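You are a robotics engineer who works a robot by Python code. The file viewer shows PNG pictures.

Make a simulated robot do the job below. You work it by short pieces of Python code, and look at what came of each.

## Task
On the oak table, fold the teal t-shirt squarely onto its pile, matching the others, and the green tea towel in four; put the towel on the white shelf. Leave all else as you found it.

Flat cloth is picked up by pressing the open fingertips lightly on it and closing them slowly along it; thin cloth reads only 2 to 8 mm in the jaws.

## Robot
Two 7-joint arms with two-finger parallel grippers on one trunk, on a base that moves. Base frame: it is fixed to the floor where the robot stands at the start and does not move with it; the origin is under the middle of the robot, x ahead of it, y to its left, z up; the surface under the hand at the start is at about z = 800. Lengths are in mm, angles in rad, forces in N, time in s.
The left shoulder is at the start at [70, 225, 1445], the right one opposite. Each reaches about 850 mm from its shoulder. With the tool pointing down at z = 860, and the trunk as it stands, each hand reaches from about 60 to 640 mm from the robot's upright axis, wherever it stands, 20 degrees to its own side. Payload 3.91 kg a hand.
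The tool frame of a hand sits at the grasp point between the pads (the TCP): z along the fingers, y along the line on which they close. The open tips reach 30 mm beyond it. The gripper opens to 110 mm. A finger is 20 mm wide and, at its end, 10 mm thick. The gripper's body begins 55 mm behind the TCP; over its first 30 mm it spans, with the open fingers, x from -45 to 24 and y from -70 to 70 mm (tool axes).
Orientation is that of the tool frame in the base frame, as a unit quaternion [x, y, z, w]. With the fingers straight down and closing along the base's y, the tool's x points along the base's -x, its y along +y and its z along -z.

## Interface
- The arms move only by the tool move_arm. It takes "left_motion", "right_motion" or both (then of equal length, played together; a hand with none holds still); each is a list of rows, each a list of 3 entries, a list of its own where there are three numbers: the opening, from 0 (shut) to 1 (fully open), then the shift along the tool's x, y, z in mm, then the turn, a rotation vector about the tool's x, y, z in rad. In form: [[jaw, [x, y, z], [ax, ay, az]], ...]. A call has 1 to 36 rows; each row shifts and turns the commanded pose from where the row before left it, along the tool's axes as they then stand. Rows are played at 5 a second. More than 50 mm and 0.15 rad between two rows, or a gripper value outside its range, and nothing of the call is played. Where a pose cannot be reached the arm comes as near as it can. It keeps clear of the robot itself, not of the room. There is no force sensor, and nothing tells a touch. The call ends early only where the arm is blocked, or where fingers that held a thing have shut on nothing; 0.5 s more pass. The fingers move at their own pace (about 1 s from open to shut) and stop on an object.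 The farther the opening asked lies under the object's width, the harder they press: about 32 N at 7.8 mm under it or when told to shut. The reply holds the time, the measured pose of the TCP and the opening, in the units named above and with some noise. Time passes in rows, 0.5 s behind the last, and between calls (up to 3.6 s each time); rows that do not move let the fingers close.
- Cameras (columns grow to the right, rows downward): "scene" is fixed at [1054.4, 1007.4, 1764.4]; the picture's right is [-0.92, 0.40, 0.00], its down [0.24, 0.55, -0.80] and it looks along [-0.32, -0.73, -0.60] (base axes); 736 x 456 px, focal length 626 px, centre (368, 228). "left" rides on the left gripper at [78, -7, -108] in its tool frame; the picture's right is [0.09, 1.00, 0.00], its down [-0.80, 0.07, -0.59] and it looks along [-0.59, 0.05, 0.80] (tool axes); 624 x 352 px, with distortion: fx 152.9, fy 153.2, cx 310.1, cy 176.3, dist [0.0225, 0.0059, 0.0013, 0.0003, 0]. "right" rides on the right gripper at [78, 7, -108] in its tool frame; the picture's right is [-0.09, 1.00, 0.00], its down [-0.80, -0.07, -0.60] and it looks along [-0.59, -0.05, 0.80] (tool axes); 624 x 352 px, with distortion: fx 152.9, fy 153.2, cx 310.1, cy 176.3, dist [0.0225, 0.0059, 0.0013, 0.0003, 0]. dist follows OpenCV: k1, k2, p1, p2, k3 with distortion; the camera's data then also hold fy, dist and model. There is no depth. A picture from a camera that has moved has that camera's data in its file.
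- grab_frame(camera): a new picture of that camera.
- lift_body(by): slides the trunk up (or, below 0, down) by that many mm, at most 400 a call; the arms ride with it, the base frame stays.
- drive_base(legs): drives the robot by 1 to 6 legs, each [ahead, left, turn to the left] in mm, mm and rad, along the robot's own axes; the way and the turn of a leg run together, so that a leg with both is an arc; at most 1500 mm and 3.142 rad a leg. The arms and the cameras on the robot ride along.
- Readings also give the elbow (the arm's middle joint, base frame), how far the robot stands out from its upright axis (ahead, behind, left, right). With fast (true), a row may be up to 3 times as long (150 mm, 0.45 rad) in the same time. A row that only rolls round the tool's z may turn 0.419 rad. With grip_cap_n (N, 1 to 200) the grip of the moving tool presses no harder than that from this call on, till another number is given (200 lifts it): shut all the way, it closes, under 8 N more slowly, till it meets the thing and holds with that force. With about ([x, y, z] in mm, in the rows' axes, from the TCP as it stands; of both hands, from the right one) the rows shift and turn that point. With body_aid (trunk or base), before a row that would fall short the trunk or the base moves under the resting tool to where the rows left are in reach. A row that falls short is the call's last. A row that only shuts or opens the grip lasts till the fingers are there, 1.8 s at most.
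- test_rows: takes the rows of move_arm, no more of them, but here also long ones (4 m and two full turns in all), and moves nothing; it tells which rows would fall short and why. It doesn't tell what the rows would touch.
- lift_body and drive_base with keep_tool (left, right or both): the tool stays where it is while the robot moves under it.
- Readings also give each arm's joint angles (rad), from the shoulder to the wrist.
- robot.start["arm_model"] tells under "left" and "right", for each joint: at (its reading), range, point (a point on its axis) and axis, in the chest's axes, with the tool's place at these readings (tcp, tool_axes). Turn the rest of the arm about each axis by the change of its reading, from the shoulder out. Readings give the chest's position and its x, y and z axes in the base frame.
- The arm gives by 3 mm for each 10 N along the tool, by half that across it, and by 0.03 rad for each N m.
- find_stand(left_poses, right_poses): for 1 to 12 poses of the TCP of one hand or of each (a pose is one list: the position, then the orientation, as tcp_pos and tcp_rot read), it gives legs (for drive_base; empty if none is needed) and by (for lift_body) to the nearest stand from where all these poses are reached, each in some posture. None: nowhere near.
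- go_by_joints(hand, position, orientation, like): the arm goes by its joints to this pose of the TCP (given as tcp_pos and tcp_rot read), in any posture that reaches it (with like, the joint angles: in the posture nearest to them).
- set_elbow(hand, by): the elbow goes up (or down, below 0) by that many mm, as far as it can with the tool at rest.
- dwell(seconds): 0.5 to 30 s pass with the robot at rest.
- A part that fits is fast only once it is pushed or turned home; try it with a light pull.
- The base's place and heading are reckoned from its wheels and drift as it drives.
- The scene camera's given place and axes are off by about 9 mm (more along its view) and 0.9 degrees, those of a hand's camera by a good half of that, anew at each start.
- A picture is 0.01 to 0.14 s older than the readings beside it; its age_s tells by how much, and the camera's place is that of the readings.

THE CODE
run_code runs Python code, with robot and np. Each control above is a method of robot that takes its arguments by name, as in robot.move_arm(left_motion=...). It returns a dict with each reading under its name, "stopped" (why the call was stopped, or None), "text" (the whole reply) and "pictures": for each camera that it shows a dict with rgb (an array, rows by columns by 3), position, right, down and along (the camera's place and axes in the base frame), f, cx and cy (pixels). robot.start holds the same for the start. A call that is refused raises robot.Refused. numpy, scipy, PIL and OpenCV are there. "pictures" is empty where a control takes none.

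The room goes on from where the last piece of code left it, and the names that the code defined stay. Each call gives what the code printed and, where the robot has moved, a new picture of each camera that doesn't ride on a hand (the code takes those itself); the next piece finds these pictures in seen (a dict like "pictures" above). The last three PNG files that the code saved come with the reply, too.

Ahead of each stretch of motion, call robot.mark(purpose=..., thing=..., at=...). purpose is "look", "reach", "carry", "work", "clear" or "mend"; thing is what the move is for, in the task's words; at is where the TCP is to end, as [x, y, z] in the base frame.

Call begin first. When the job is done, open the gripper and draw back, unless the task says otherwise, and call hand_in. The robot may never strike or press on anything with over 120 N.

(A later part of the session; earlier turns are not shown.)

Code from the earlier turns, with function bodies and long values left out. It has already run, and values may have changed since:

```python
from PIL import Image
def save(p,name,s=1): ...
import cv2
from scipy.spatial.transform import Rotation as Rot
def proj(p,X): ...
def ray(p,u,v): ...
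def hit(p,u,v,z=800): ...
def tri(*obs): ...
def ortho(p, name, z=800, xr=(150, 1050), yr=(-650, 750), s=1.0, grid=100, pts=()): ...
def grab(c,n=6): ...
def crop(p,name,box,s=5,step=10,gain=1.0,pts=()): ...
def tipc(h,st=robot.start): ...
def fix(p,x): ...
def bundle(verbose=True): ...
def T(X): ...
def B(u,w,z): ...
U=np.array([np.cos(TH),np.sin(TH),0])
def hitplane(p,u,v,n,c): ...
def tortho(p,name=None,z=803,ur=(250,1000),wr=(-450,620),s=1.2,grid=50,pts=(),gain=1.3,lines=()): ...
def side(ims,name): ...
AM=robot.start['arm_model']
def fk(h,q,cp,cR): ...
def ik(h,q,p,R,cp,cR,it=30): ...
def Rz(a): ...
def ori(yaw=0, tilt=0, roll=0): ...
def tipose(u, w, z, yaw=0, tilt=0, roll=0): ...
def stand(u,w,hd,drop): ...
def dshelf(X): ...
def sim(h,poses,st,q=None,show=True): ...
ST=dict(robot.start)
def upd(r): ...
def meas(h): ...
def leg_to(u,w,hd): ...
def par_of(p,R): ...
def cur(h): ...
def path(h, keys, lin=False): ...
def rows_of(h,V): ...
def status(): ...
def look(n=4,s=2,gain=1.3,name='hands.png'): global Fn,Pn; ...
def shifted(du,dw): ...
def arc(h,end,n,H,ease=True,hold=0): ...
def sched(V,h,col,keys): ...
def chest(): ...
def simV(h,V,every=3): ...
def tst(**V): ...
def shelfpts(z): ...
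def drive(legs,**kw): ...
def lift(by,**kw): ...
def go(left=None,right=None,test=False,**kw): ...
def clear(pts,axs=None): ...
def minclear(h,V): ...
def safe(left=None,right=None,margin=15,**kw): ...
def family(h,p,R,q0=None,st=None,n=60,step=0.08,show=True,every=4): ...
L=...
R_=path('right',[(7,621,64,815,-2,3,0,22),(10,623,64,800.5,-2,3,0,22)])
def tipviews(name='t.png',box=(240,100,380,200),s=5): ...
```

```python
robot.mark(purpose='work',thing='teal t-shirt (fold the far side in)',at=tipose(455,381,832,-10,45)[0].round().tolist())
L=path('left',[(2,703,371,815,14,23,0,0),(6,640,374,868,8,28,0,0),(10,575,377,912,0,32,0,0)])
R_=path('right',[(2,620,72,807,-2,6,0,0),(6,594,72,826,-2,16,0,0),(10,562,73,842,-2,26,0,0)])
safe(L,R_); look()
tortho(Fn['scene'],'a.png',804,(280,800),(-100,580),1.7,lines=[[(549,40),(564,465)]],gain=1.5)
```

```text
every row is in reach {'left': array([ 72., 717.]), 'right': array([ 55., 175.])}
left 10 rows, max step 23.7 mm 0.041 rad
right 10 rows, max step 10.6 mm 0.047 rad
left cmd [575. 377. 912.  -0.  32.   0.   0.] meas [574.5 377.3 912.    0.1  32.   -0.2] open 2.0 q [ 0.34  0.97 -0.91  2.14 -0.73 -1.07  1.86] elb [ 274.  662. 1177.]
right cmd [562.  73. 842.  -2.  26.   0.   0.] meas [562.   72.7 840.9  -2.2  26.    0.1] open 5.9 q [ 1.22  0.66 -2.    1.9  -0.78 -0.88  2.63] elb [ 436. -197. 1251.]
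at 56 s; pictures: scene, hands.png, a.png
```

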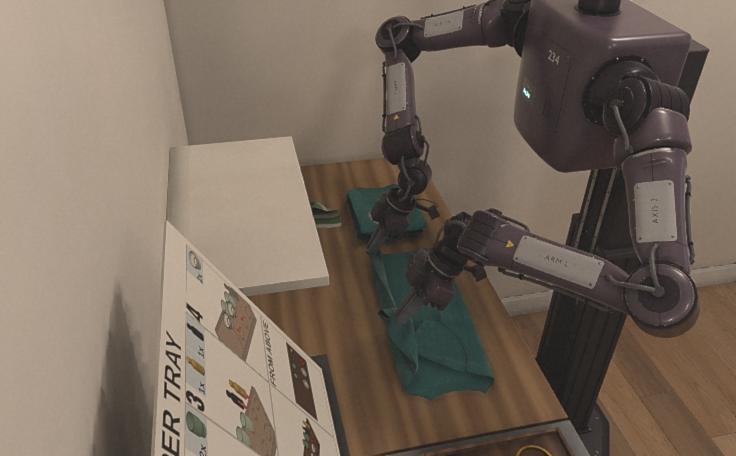

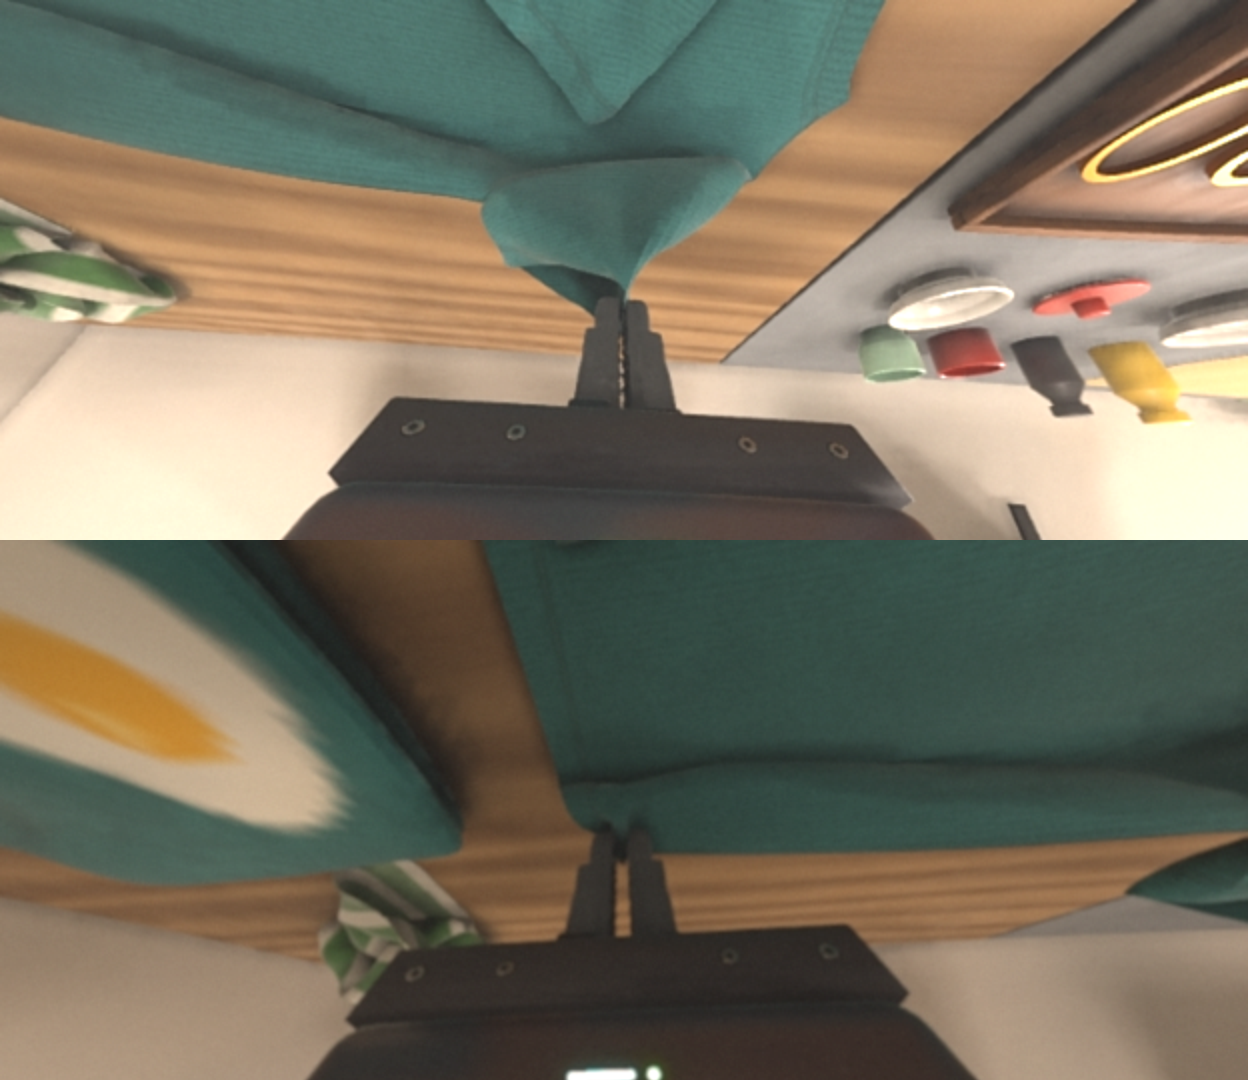

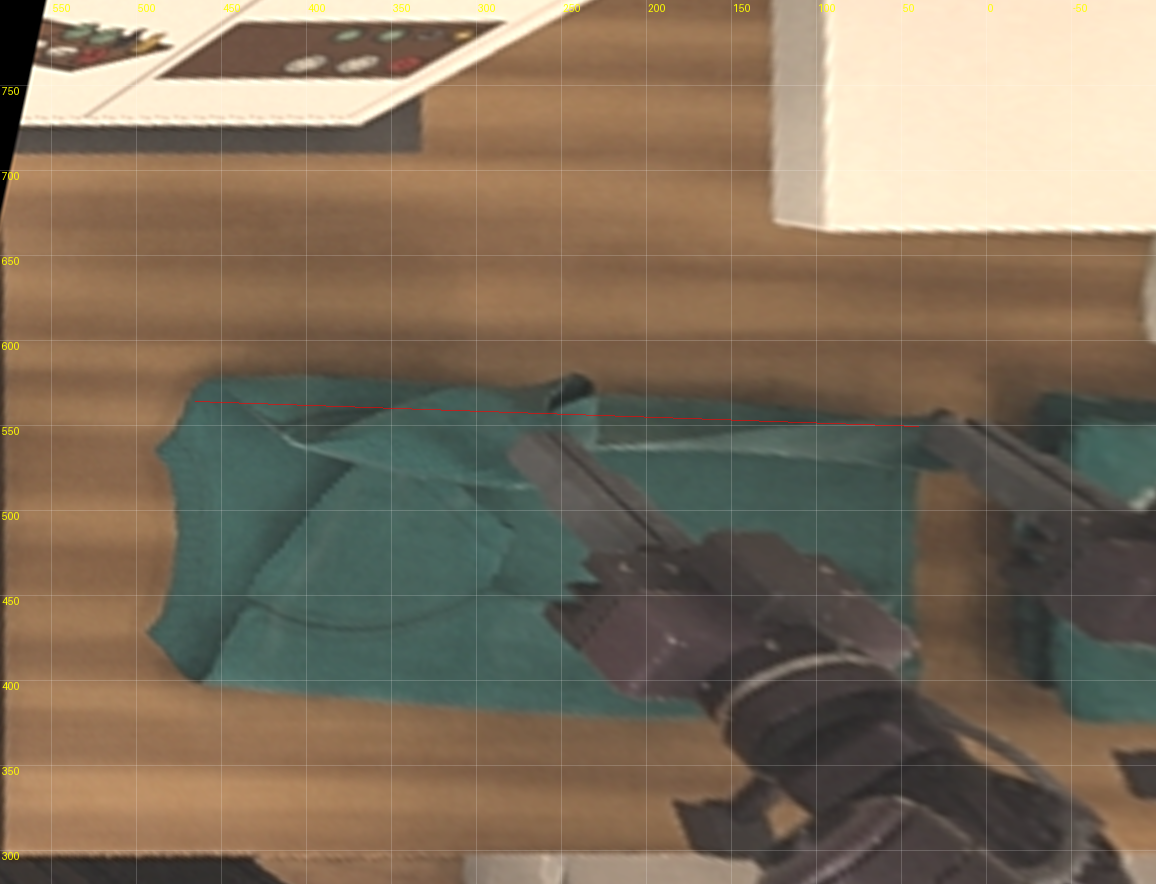

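```python
L=path('left',[(4,520,380,890,-4,38,0,0),(9,468,382,836,-8,45,0,0)])
R_=path('right',[(4,543,73,838,-2,36,0,0),(9,527,73,824,-2,45,0,0)])
safe(L,R_); look()
tortho(Fn['scene'],'a.png',806,(280,700),(-100,580),2,lines=[[(550,40),(570,465)]],gain=1.6)
```

```text
every row is in reach {'left': array([207., 747.]), 'right': array([193., 169.])}
left 9 rows, max step 16.6 mm 0.033 rad
right 9 rows, max step 6.6 mm 0.048 rad
left cmd [468. 382. 836.  -8.  45.  -0.   0.] meas [467.4 381.7 836.4  -7.6  45.1   0.3] open 2.0 q [ 0.22  1.07 -1.66  2.08  0.89 -0.69  0.79] elb [ 236.  675. 1185.]
right cmd [527.  73. 824.  -2.  45.  -0.   0.] meas [527.5  72.8 823.3  -2.2  44.9  -0. ] open 6.0 q [ 1.31  0.42 -2.56  1.95 -0.04 -1.3   2.5 ] elb [ 472. -139. 1257.]
at 59 s; pictures: scene, hands.png, a.png
```

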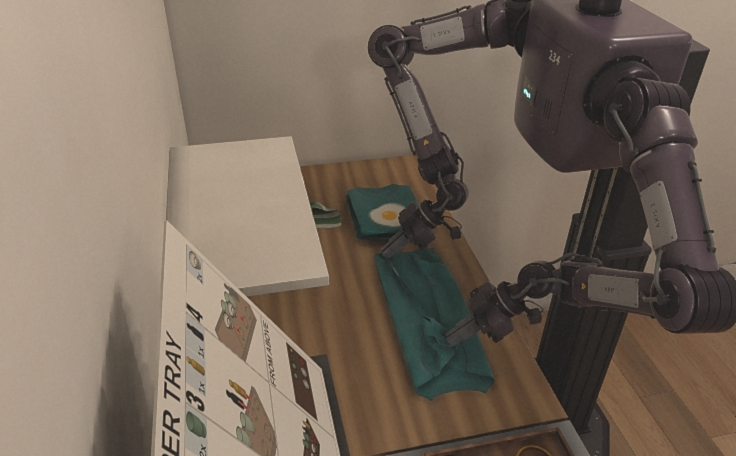

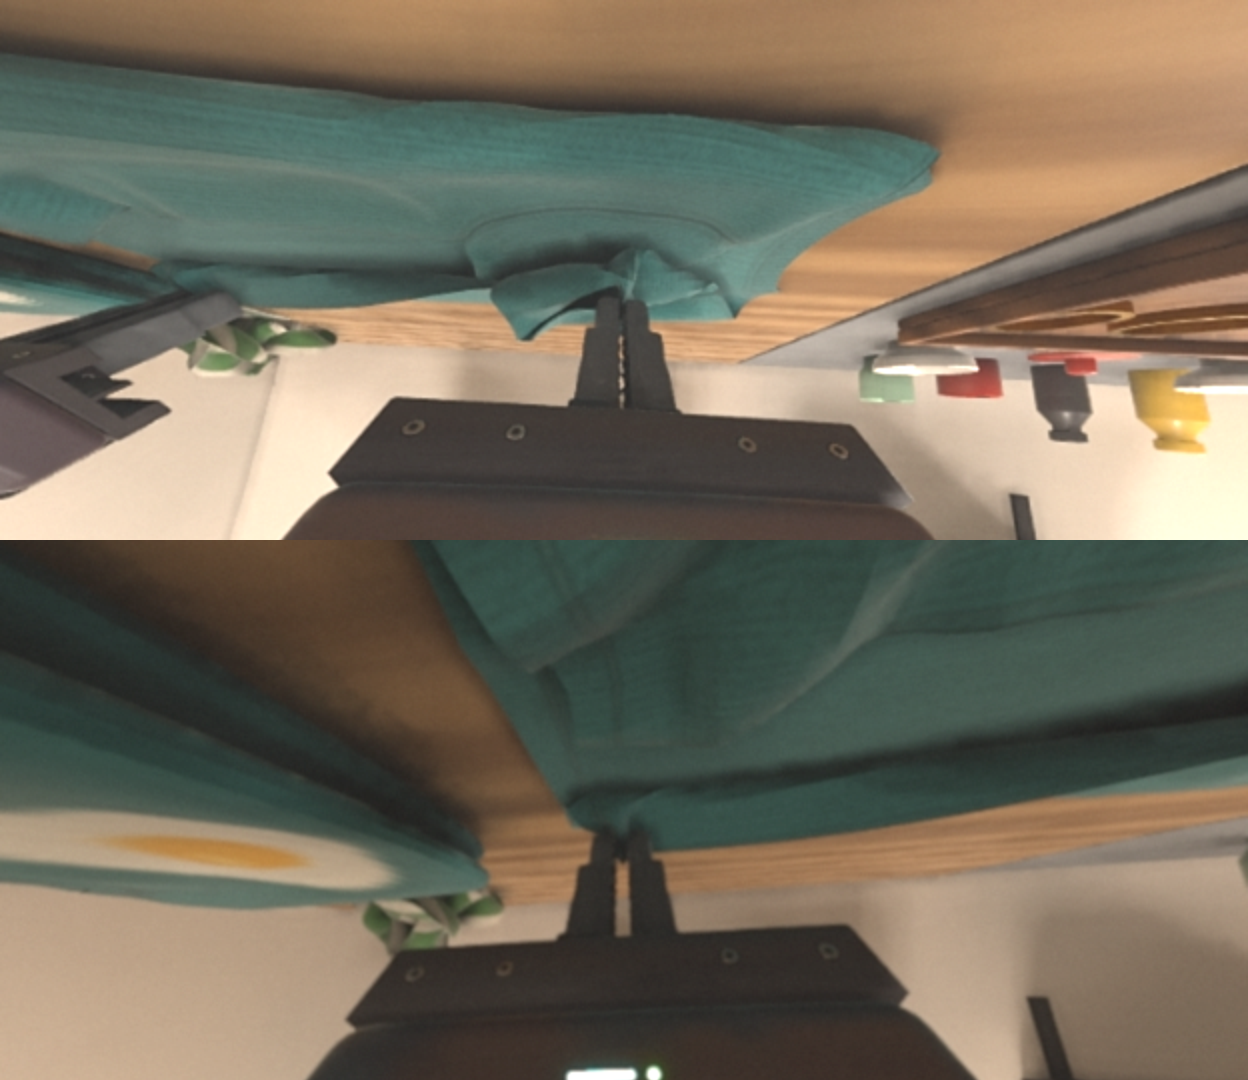

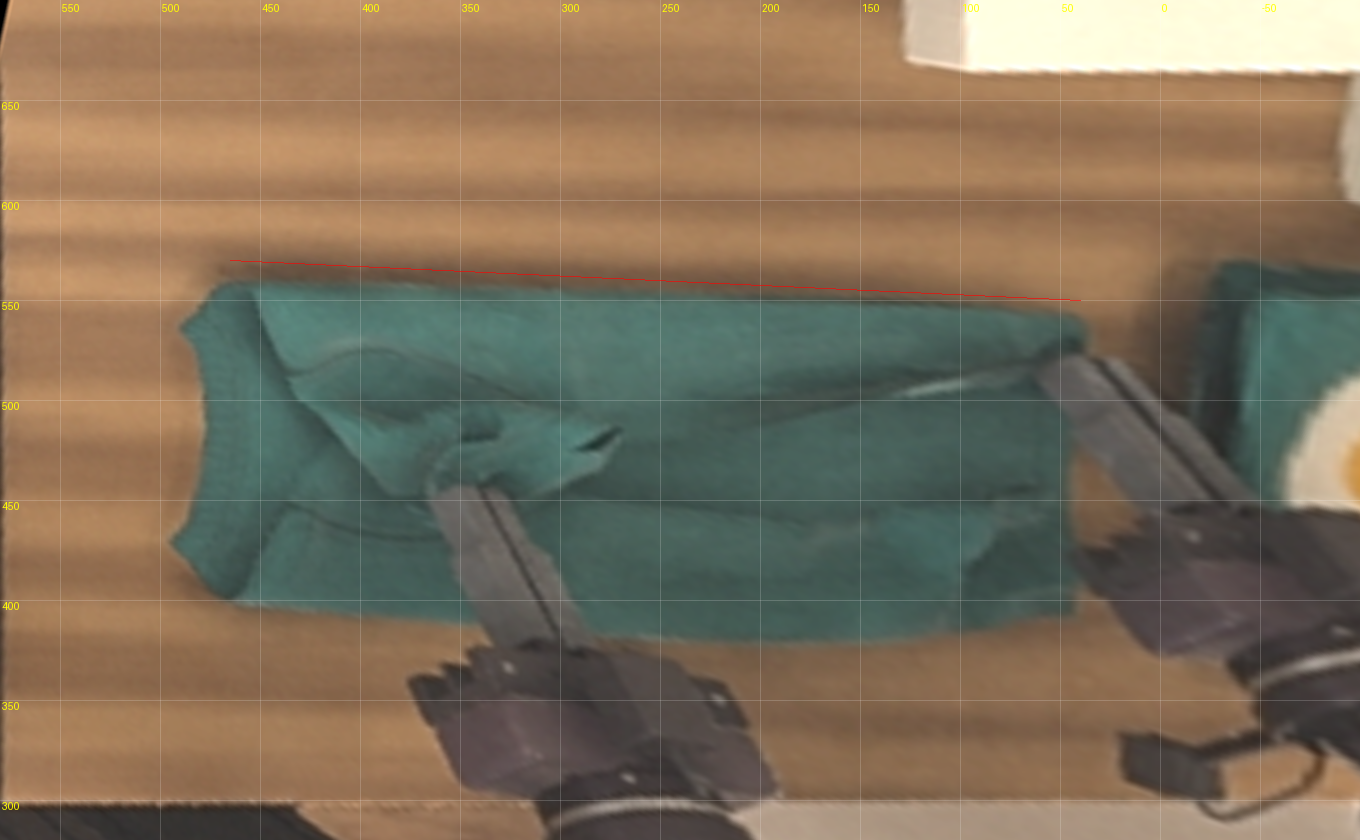

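```python
robot.mark(purpose='mend',thing='teal t-shirt (far crease at the shoulder)',at=tipose(488,386,838,-8,45)[0].round().tolist())
L=path('left',[(4,530,382,890,-4,40,0,0),(7,590,382,905,0,36,0,0),(11,535,385,886,-4,40,0,0),(15,488,387,838,-8,45,0,0)])
safe(L); look(name=None)
tortho(Fn['scene'],'a.png',806,(280,700),(-100,580),2,lines=[[(550,40),(570,465)]],gain=1.6)
tipviews(box=(200,80,400,200),s=4)
```

```text
every row is in reach {'left': array([186., 749.])}
left 15 rows, max step 26.3 mm 0.041 rad
left cmd [488. 387. 838.  -8.  45.  -0.   0.] meas [486.6 386.3 838.6  -7.9  45.2  -0. ] open 2.0 q [ 0.25  1.08 -1.62  2.07  0.8  -0.7   0.85] elb [ 240.  678. 1191.]
right cmd [527.  73. 824.  -2.  45.  -0.   0.] meas [527.5  72.8 823.4  -2.2  44.9  -0. ] open 6.0 q [ 1.31  0.42 -2.56  1.95 -0.04 -1.3   2.5 ] elb [ 472. -139. 1257.]
at 62 s; pictures: scene, a.png, t.png
```

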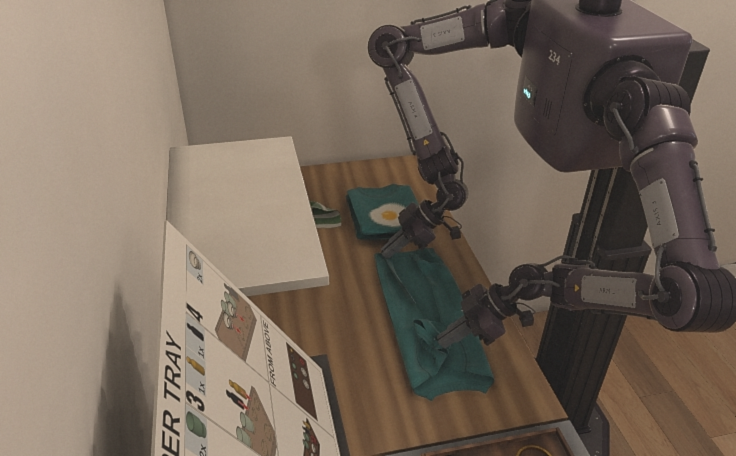

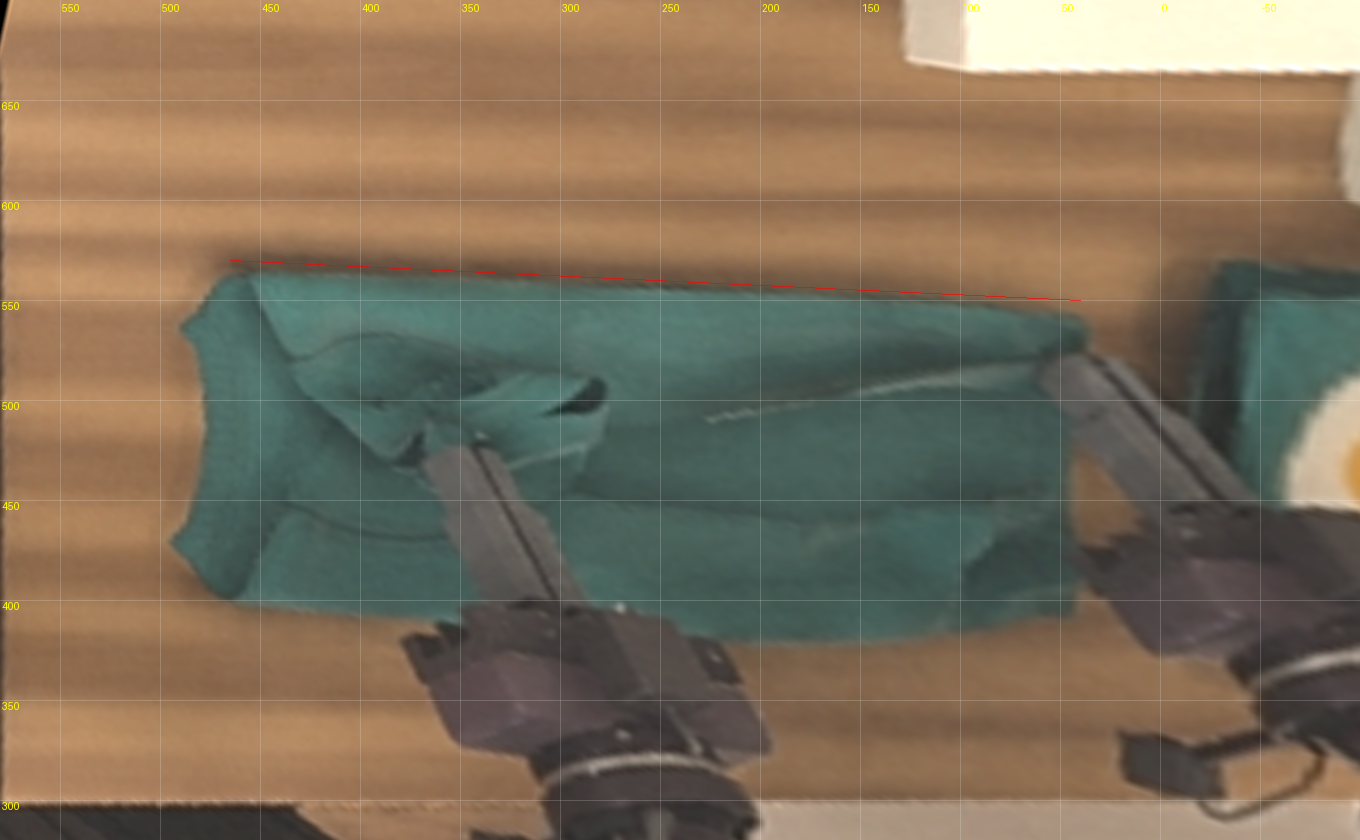

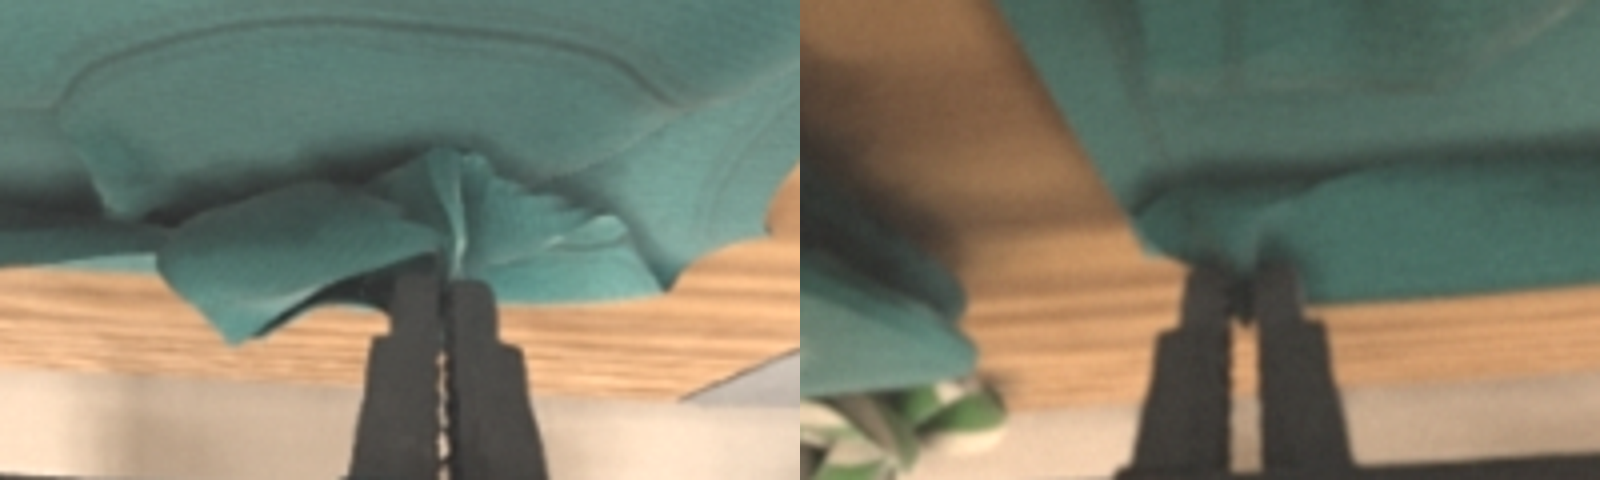

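```python
robot.mark(purpose='clear',thing='teal t-shirt',at=tipose(455,385,856,-6,35)[0].round().tolist())
L=path('left',[(2,482,387,838,-8,45,0,12),(4,470,386,842,-8,44,0,24),(7,455,385,858,-6,35,0,26)])
R_=path('right',[(2,520,73,824,-2,45,0,14),(4,508,72,826,-2,44,0,24),(7,490,72,842,-2,35,0,26)])
safe(L,R_); look(name=None)
tortho(Fn['scene'],'a.png',806,(280,700),(-100,580),2,lines=[[(550,40),(570,465)]],gain=1.6)
tipviews(box=(200,60,400,200),s=4)
```

```text
every row is in reach {'left': array([326., 762.]), 'right': array([232., 193.])}
left 7 rows, max step 8.1 mm 0.074 rad
right 7 rows, max step 9.1 mm 0.072 rad
left cmd [455. 385. 858.  -6.  35.   0.  26.] meas [454.7 384.3 857.7  -6.   35.1   0. ] open 24.1 q [ 0.29  1.17 -1.61  2.23  0.6  -0.91  0.97] elb [ 241.  690. 1214.]
right cmd [490.  72. 842.  -2.  35.  -0.  26.] meas [490.8  71.8 840.9  -2.1  35.2   0. ] open 24.0 q [ 1.23  0.64 -2.3   2.09 -0.35 -1.24  2.51] elb [ 437. -195. 1248.]
at 65 s; pictures: scene, a.png, t.png
```

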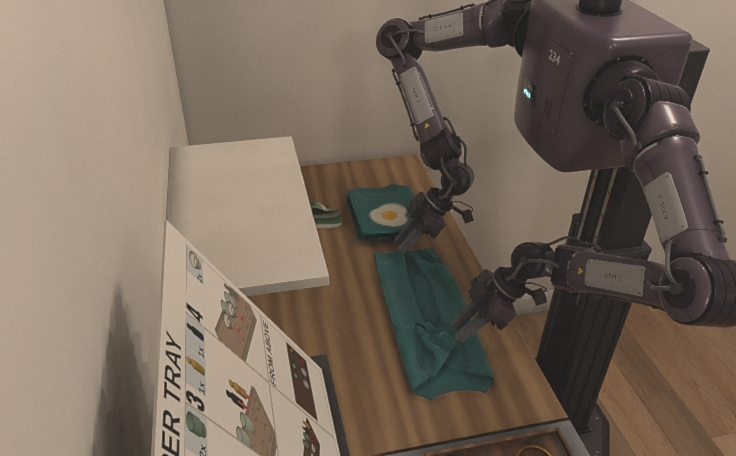

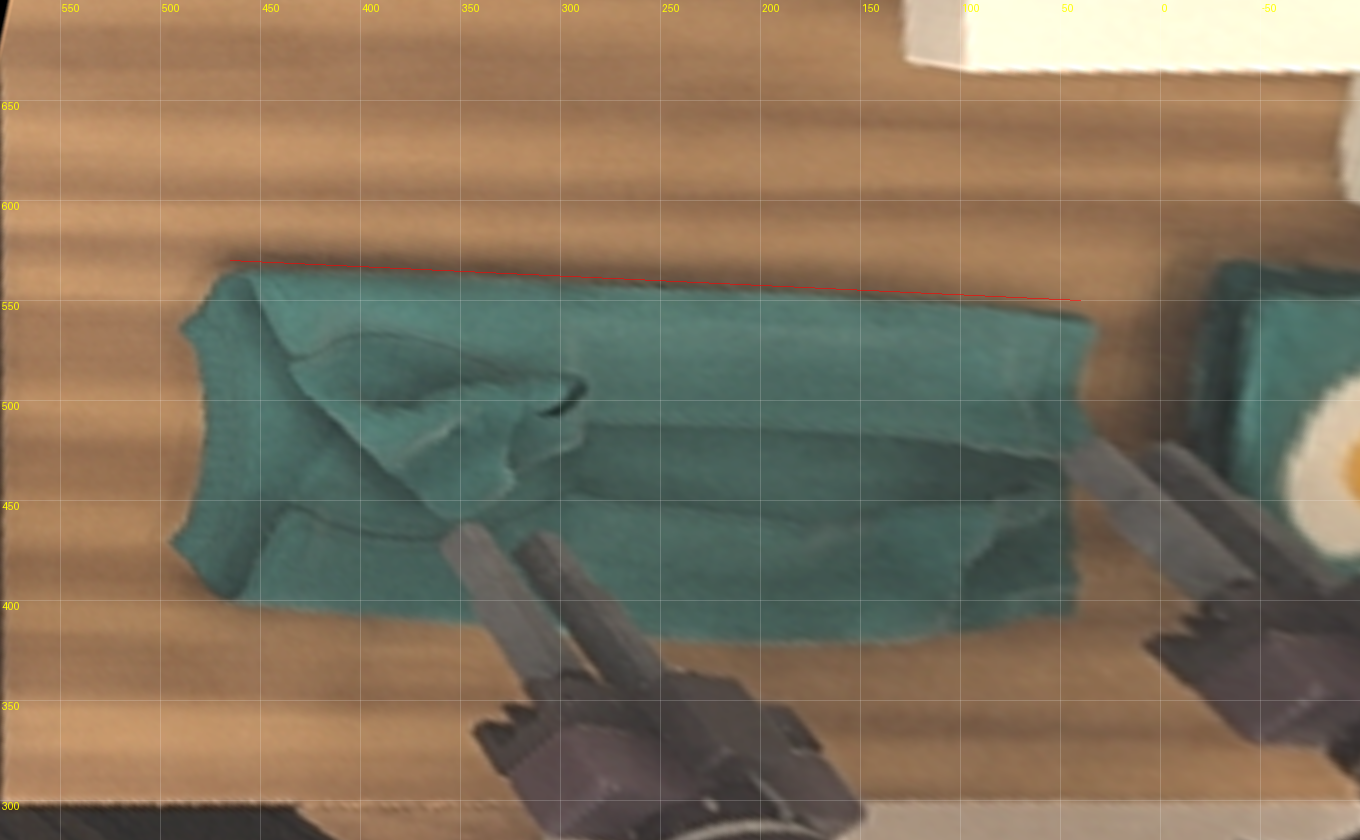

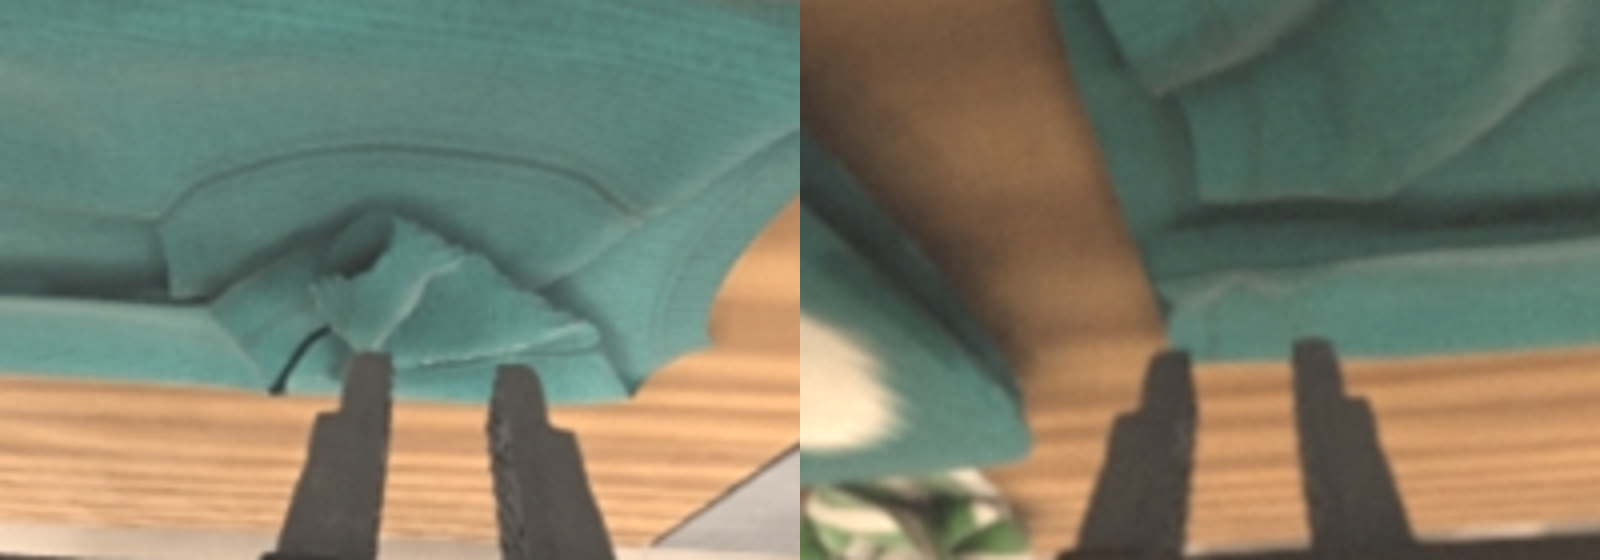

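```python
L=path('left',[(4,525,368,856,0,18,0,30),(6,538,366,838,0,12,0,30),(8,536,365,820,0,10,0,30),(10,515,364,819,0,10,0,30),(18,415,360,819,0,10,0,30),(20,400,358,842,0,10,0,30)])
robot.mark(purpose='work',thing='teal t-shirt (smooth the far sleeve flat)',at=tipose(*L[-1,:6])[0].round().tolist())
safe(L); look()
tortho(Fn['scene'],'a.png',806,(280,700),(-100,580),2,lines=[[(550,40),(570,465)]],gain=1.6)
```

```text
every row is in reach {'left': array([151., 725.])}
left 20 rows, max step 26.2 mm 0.094 rad
left cmd [400. 358. 842.  -0.  10.  -0.  30.] meas [400.  356.8 841.7   0.4  10.2   0.2] open 29.2 q [ 0.07  0.88 -0.88  2.17 -1.15 -1.11  2.22] elb [ 229.  643. 1142.]
right cmd [490.  72. 842.  -2.  35.  -0.  26.] meas [491.   71.7 840.8  -2.1  35.2   0. ] open 24.0 q [ 1.23  0.64 -2.3   2.09 -0.36 -1.24  2.51] elb [ 437. -195. 1248.]
at 70 s; pictures: scene, hands.png, a.png
```

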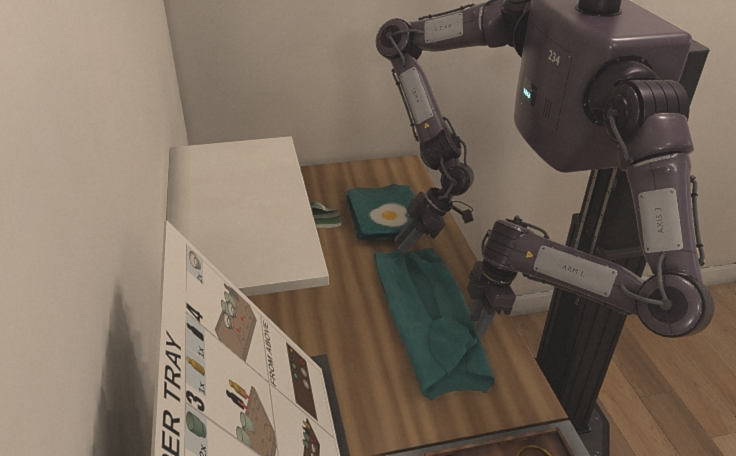

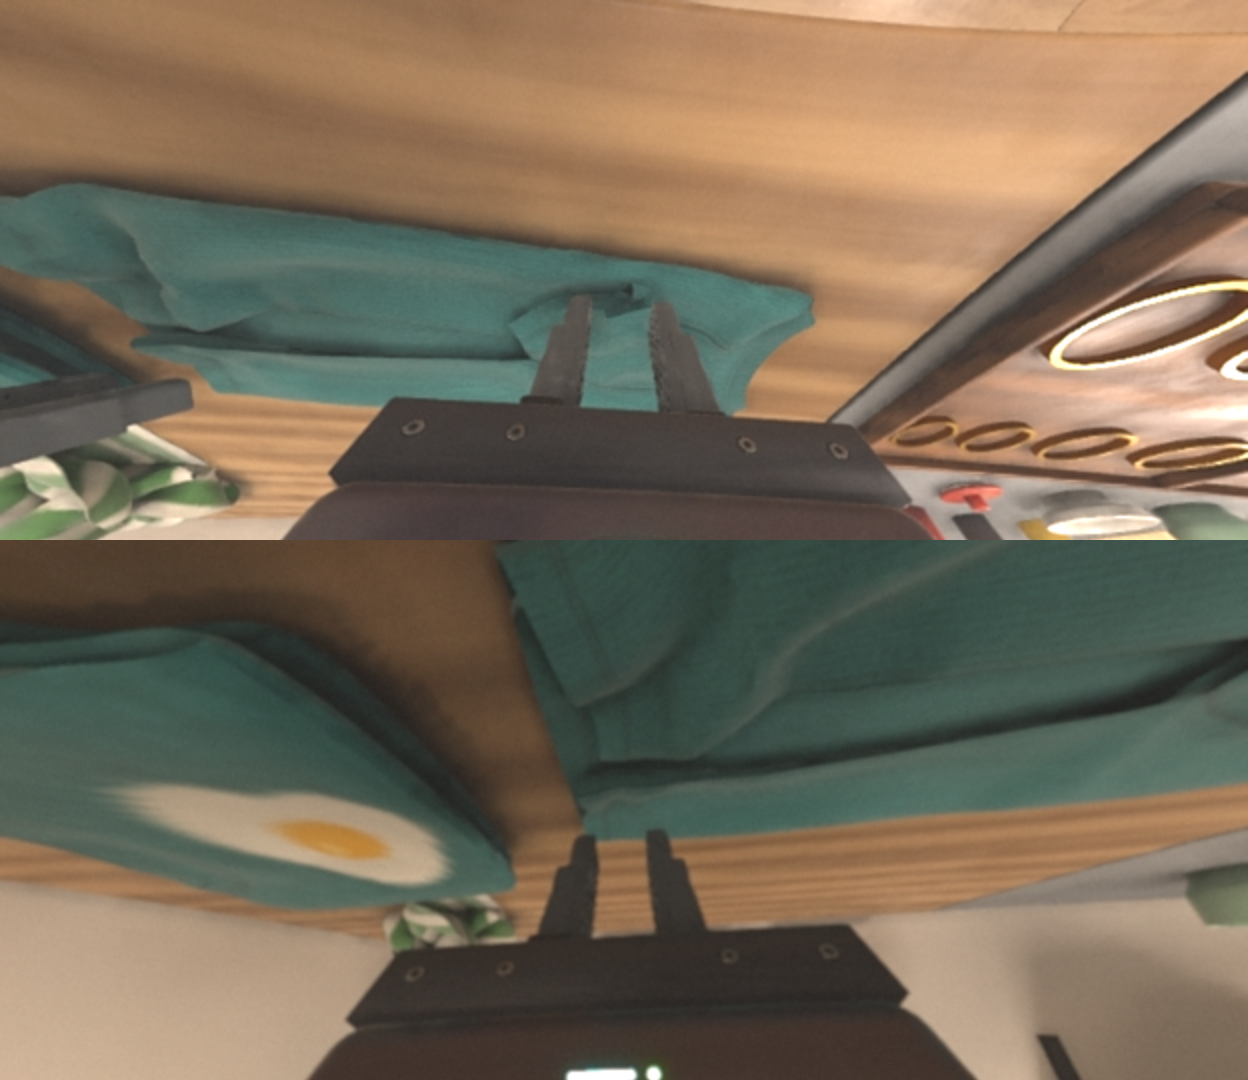

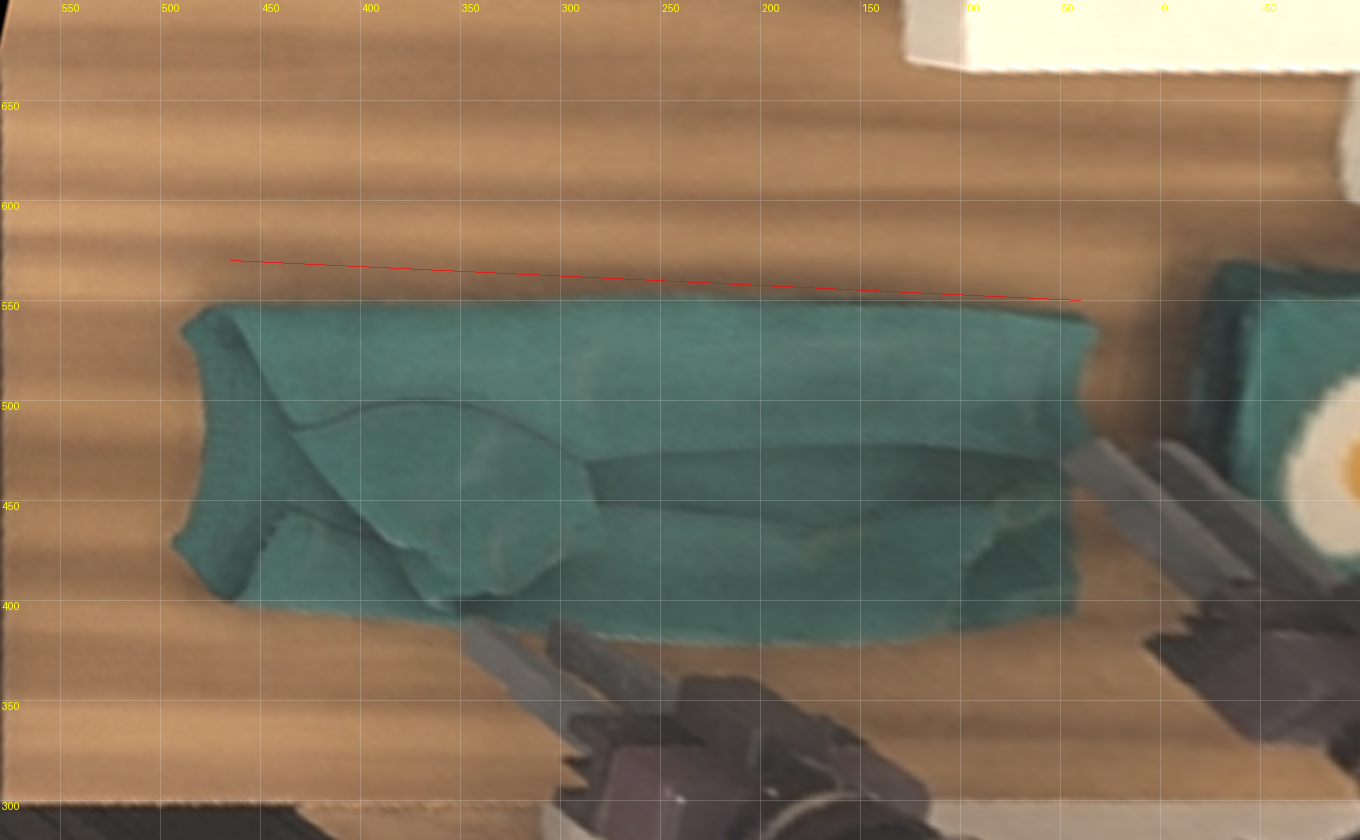

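```python
L=path('left',[(6,520,418,838,0,5,0,30),(9,530,420,807.5,0,3,0,30),(10,531,420,807.5,0,3,0,30),(16,563,420,807.5,0,3,0,30)])
robot.mark(purpose='mend',thing='teal t-shirt (far crease at the shoulder)',at=tipose(*L[-1,:6])[0].round().tolist())
safe(L); look()
tortho(Fn['scene'],'a.png',806,(280,700),(-100,580),2,lines=[[(550,40),(570,465)]],gain=1.6)
tortho(Fn['left'],'b.png',808,(400,640),(150,540),3,lines=[[(550,40),(570,465)]],gain=1.4)
```

```text
every row is in reach {'left': array([104., 740.])}
left 16 rows, max step 34.0 mm 0.016 rad
left cmd [563.  420.  807.5   0.    3.    0.   30. ] meas [562.7 419.7 807.2   0.3   3.1   0.1] open 29.2 q [ 0.54  0.75 -0.95  1.55 -1.27 -0.7   2.01] elb [ 331.  614. 1152.]
right cmd [490.  72. 842.  -2.  35.  -0.  26.] meas [490.8  71.7 840.9  -2.1  35.2   0. ] open 24.0 q [ 1.23  0.64 -2.31  2.09 -0.35 -1.24  2.51] elb [ 437. -193. 1249.]
at 74 s; pictures: scene, hands.png, a.png, b.png
```

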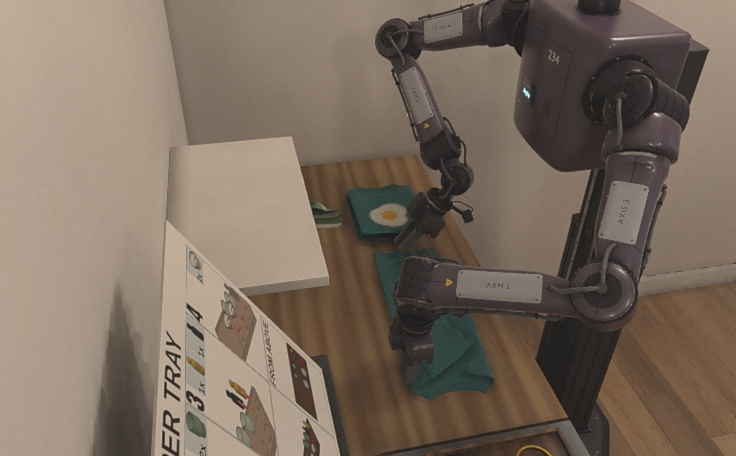

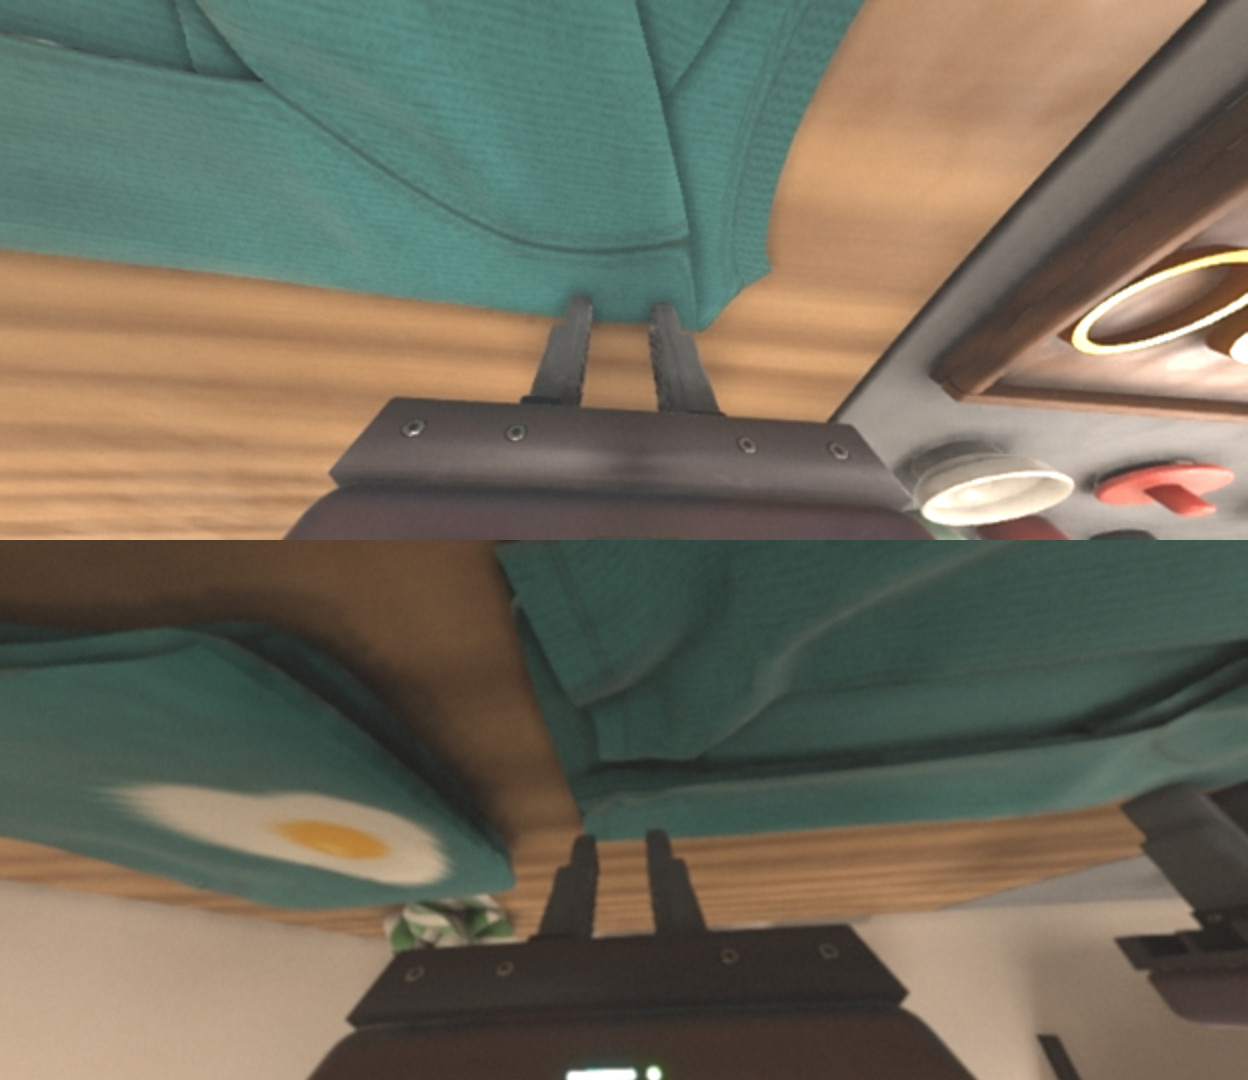

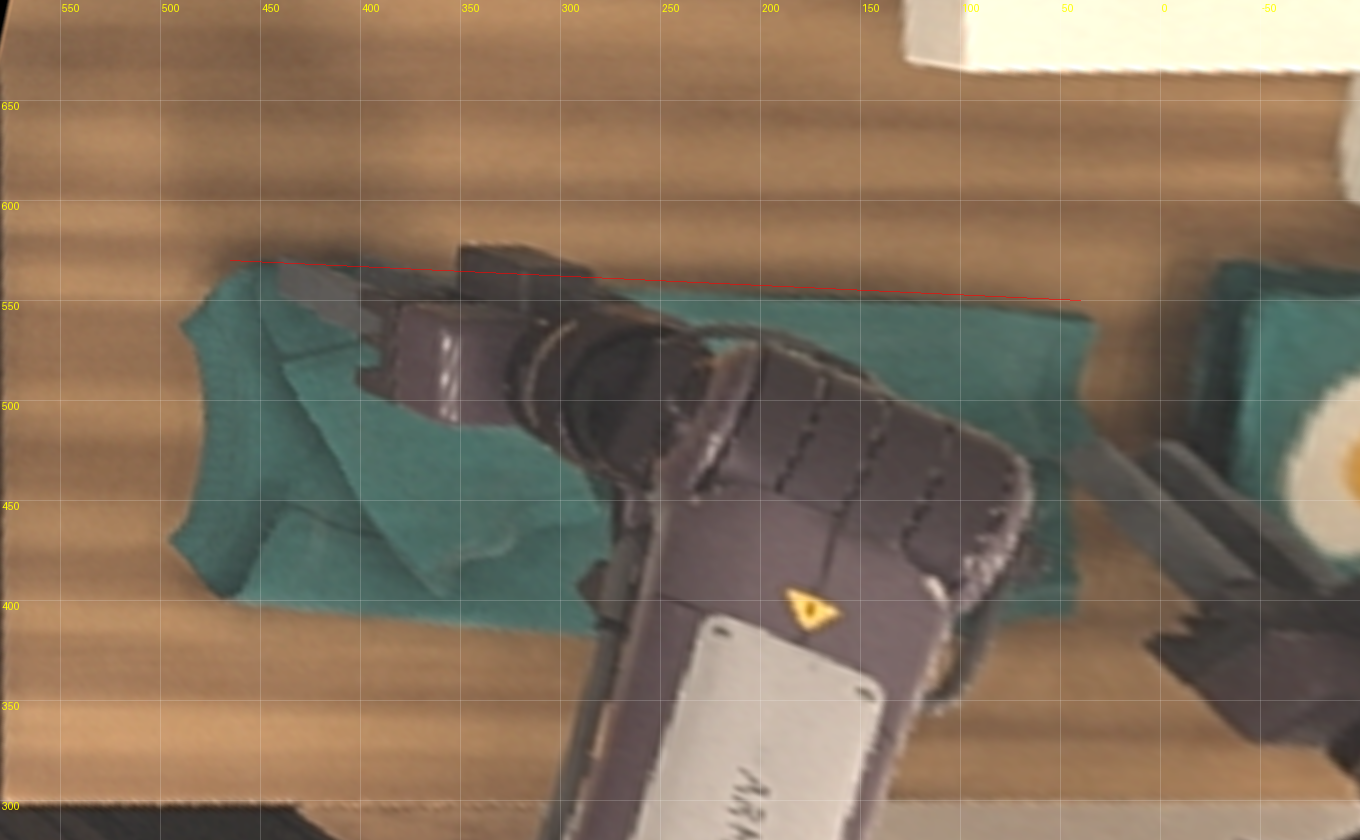

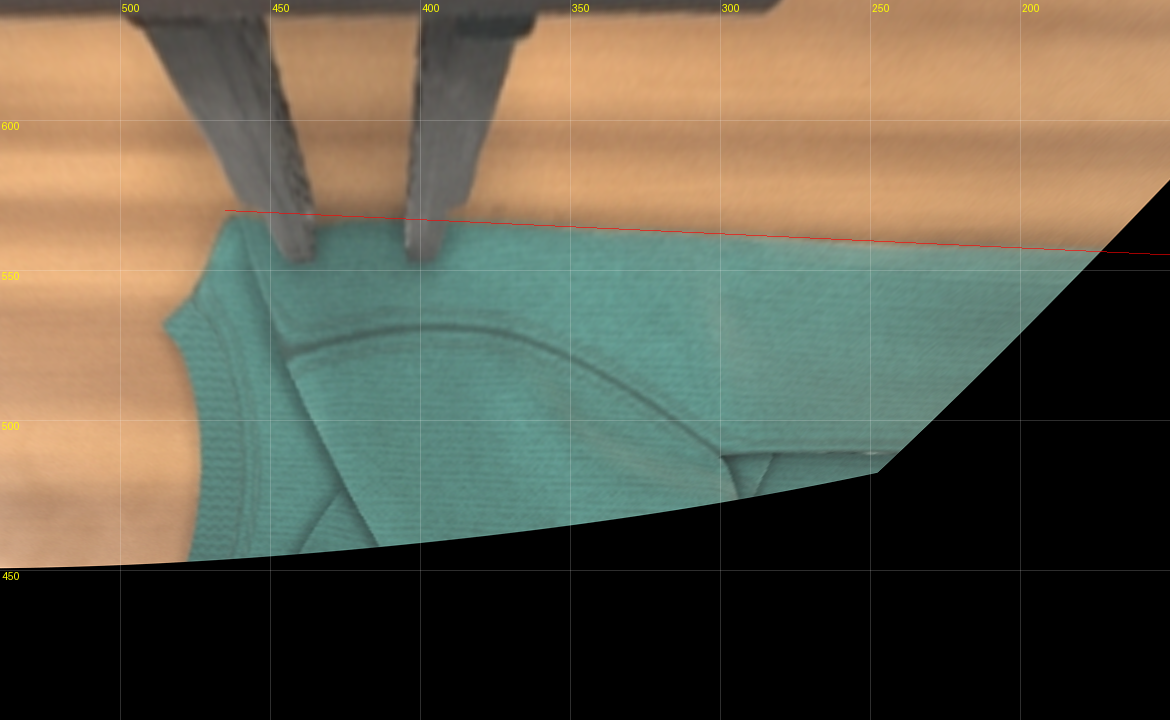

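```python
def rod(a,t):
    K=np.array([[0,-a[2],a[1]],[a[2],0,-a[0]],[-a[1],a[0],0]]); return K,K@K
MOD={}
for h in AM:
    ax=[np.array(a)/np.linalg.norm(a) for a in AM[h]['axis']]
    MOD[h]=dict(ax=np.array(ax),K=[rod(a,0) for a in ax],p=np.array(AM[h]['point']),at=np.array(AM[h]['at']),tcp=np.array(AM[h]['tcp']),R=np.array(AM[h]['tool_axes']).T,rg=np.array(AM[h]['range']))
I3=np.eye(3)
def fk(h,q,cp,cR):
    m=MOD[h]; R=cR; t=cp; pts=np.empty((7,3)); axs=np.empty((7,3)); d=np.asarray(q)-m['at']; s=np.sin(d); c=1-np.cos(d)
    for i in range(7):
        p=m['p'][i]; pts[i]=R@p+t; axs[i]=R@m['ax'][i]
        R=R@(I3+s[i]*m['K'][i][0]+c[i]*m['K'][i][1]); t=pts[i]-R@p
    return R@m['tcp']+t,R@m['R'],pts,axs
def ik2(h,q,p,R,cp,cR,it=25,pull=0.15):
    rg=MOD[h]['rg'].copy(); rg[1,0]=-0.1; rg[5]=[-1.85,1.85]; rg[3,0]=0.25
    q=np.clip(q,rg[:,0]+.03,rg[:,1]-.03)
    for k in range(it):
        t,Rt,pts,axs=fk(h,q,cp,cR); M=R@Rt.T
        e=np.r_[(p-t)/200,cv2.Rodrigues(M)[0].ravel()]
        if np.linalg.norm(e)<4e-3 and k>2: break
        J=np.r_[np.cross(axs,t-pts).T/200,axs.T]
        lo=q-rg[:,0];hi=rg[:,1]-q; wt=np.clip(np.minimum(lo,hi)/0.3,0.05,1)
        g=pull*(np.maximum(0,0.5-lo)-np.maximum(0,0.5-hi))
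        Jw=J*wt; dq=g+Jw.T@np.linalg.solve(Jw@J.T+1e-3*np.eye(6),e-J@g)
        dq*=min(1,0.3/np.abs(dq).max()); q=np.clip(q+dq,rg[:,0]+.01,rg[:,1]-.01)
    return q,np.linalg.norm(e)*200,np.minimum(q-rg[:,0],rg[:,1]-q).min(),pts
def rotu(R,deg): return Rot.from_rotvec(U*np.radians(deg)).as_matrix()@R
def tp(u,w,z,R): return B(u,w,z)-30*R[:,2],R
def spheres(pts,p,R):
    S=[(x,50) for x in np.linspace(pts[1],pts[3],6)]+[(x,44) for x in np.linspace(pts[3],pts[4],6)]+[(pts[4],52),(pts[5],50),(pts[6],42)]
    S+=[(p+R@[-8,y,-88],38) for y in (-40,0,40)]+[(p+R@[82,0,-110],25),(p+R@[0,0,-25],22)]
    return np.array([s[0] for s in S]),np.array([s[1] for s in S])
print(T(rotu(ori(-50,35),70)[:,2]),T(rotu(ori(-50,35),70)[:,1]))
def CDpath(a=40,t=30,phi=65):
    Rn=ori(-(90-a),t); Rf=ori(-(90+a),t); out={'right':[],'left':[]}
    for w,z,f in [(53,803,0),(-80,890,10),(-208,838,0),(0,870,0),(203,803,0),(110,900,15),(0,1010,32),(-110,930,50),(-195,870,phi)]:
        out['right'].append(tp(410,w,z,rotu(Rn,f*phi/65 if f<phi else f))); out['left'].append(tp(542,w,z,rotu(Rf,f*phi/65 if f<phi else f)))
    return out
def evalstand(st,P,show=False,q0=None):
    cp,cR=stand(*st); res={}; err=0; mg=9
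    for h in P:
        q=np.array([0.2,0.3,-0.4,1.5,0,-1.3,0]) if q0 is None else q0[h]; o=[]
        for i,(p,R) in enumerate(P[h]):
            q,e,m,pts=ik2(h,q,p,R,cp,cR,60 if i==0 else 25); err=max(err,e); mg=min(mg,m); o.append((q,e,pts,spheres(pts,p,R)))
        res[h]=o
    aa=min((np.linalg.norm(a[3][0][:,None]-b[3][0][None],axis=-1)-a[3][1][:,None]-b[3][1][None]).min() for a,b in zip(res['left'],res['right'])) if len(P)==2 else 99
    cl=np.min([clear(o[2]) for h in P for o in res[h]],0)
    if show:
        for h in P:
            for (q,e,pts,_),(p,R) in zip(res[h],P[h]): print(h,T(p).round(0),q.round(2),'err %.0f'%e,'elb',T(pts[3]).round(0),'j5',T(pts[4]).round(0),np.round(clear(pts)))
    return round(err),round(mg,2),round(aa),cl.round()
import itertools,time
t0=time.time(); PP=CDpath(); out=[]
for st in itertools.product((120,180,240),(-20,40,100),(-15,-30,-45),(100,200)):
    out.append((st,evalstand(st,PP)))
out.sort(key=lambda o:(max(o[1][0],3),-o[1][1]))
for o in out[:15]: print(o)
print(time.time()-t0)
```

```text
[ 0.369  0.619 -0.693] [0.766 0.22  0.604]
((240, 100, -45, 100), (168, np.float64(0.01), 62, array([4., 2.])))
((180, 100, -45, 200), (181, np.float64(0.01), 62, array([3., 8.])))
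((240, 100, -45, 200), (188, np.float64(0.01), 62, array([-54.,  17.])))
((240, 40, -30, 200), (189, np.float64(0.01), 62, array([-20., -69.])))
((240, 40, -45, 200), (211, np.float64(0.01), 62, array([-35., -15.])))
((120, 100, -30, 100), (212, np.float64(0.01), 62, array([ 25., -15.])))
((180, 100, -30, 100), (212, np.float64(0.01), 62, array([-0., -6.])))
((180, 100, -45, 100), (214, np.float64(0.01), 62, array([14., -9.])))
((240, 40, -30, 100), (236, np.float64(0.01), 62, array([ 11., -65.])))
((180, 40, -45, 200), (256, np.float64(0.01), 62, array([23., 14.])))
((240, 100, -30, 100), (257, np.float64(0.01), 62, array([-15.,  -5.])))
((120, 100, -45, 100), (267, np.float64(0.01), 62, array([ 25., -27.])))
((180, 40, -30, 100), (269, np.float64(0.01), 62, array([ 21., -40.])))
((240, -20, -30, 200), (280, np.float64(0.01), 62, array([  5., -99.])))
((240, -20, -45, 200), (294, np.float64(0.01), 59, array([  0., -59.])))
3.246995210647583
at 74 s; pictures: none, as the robot has not moved
```

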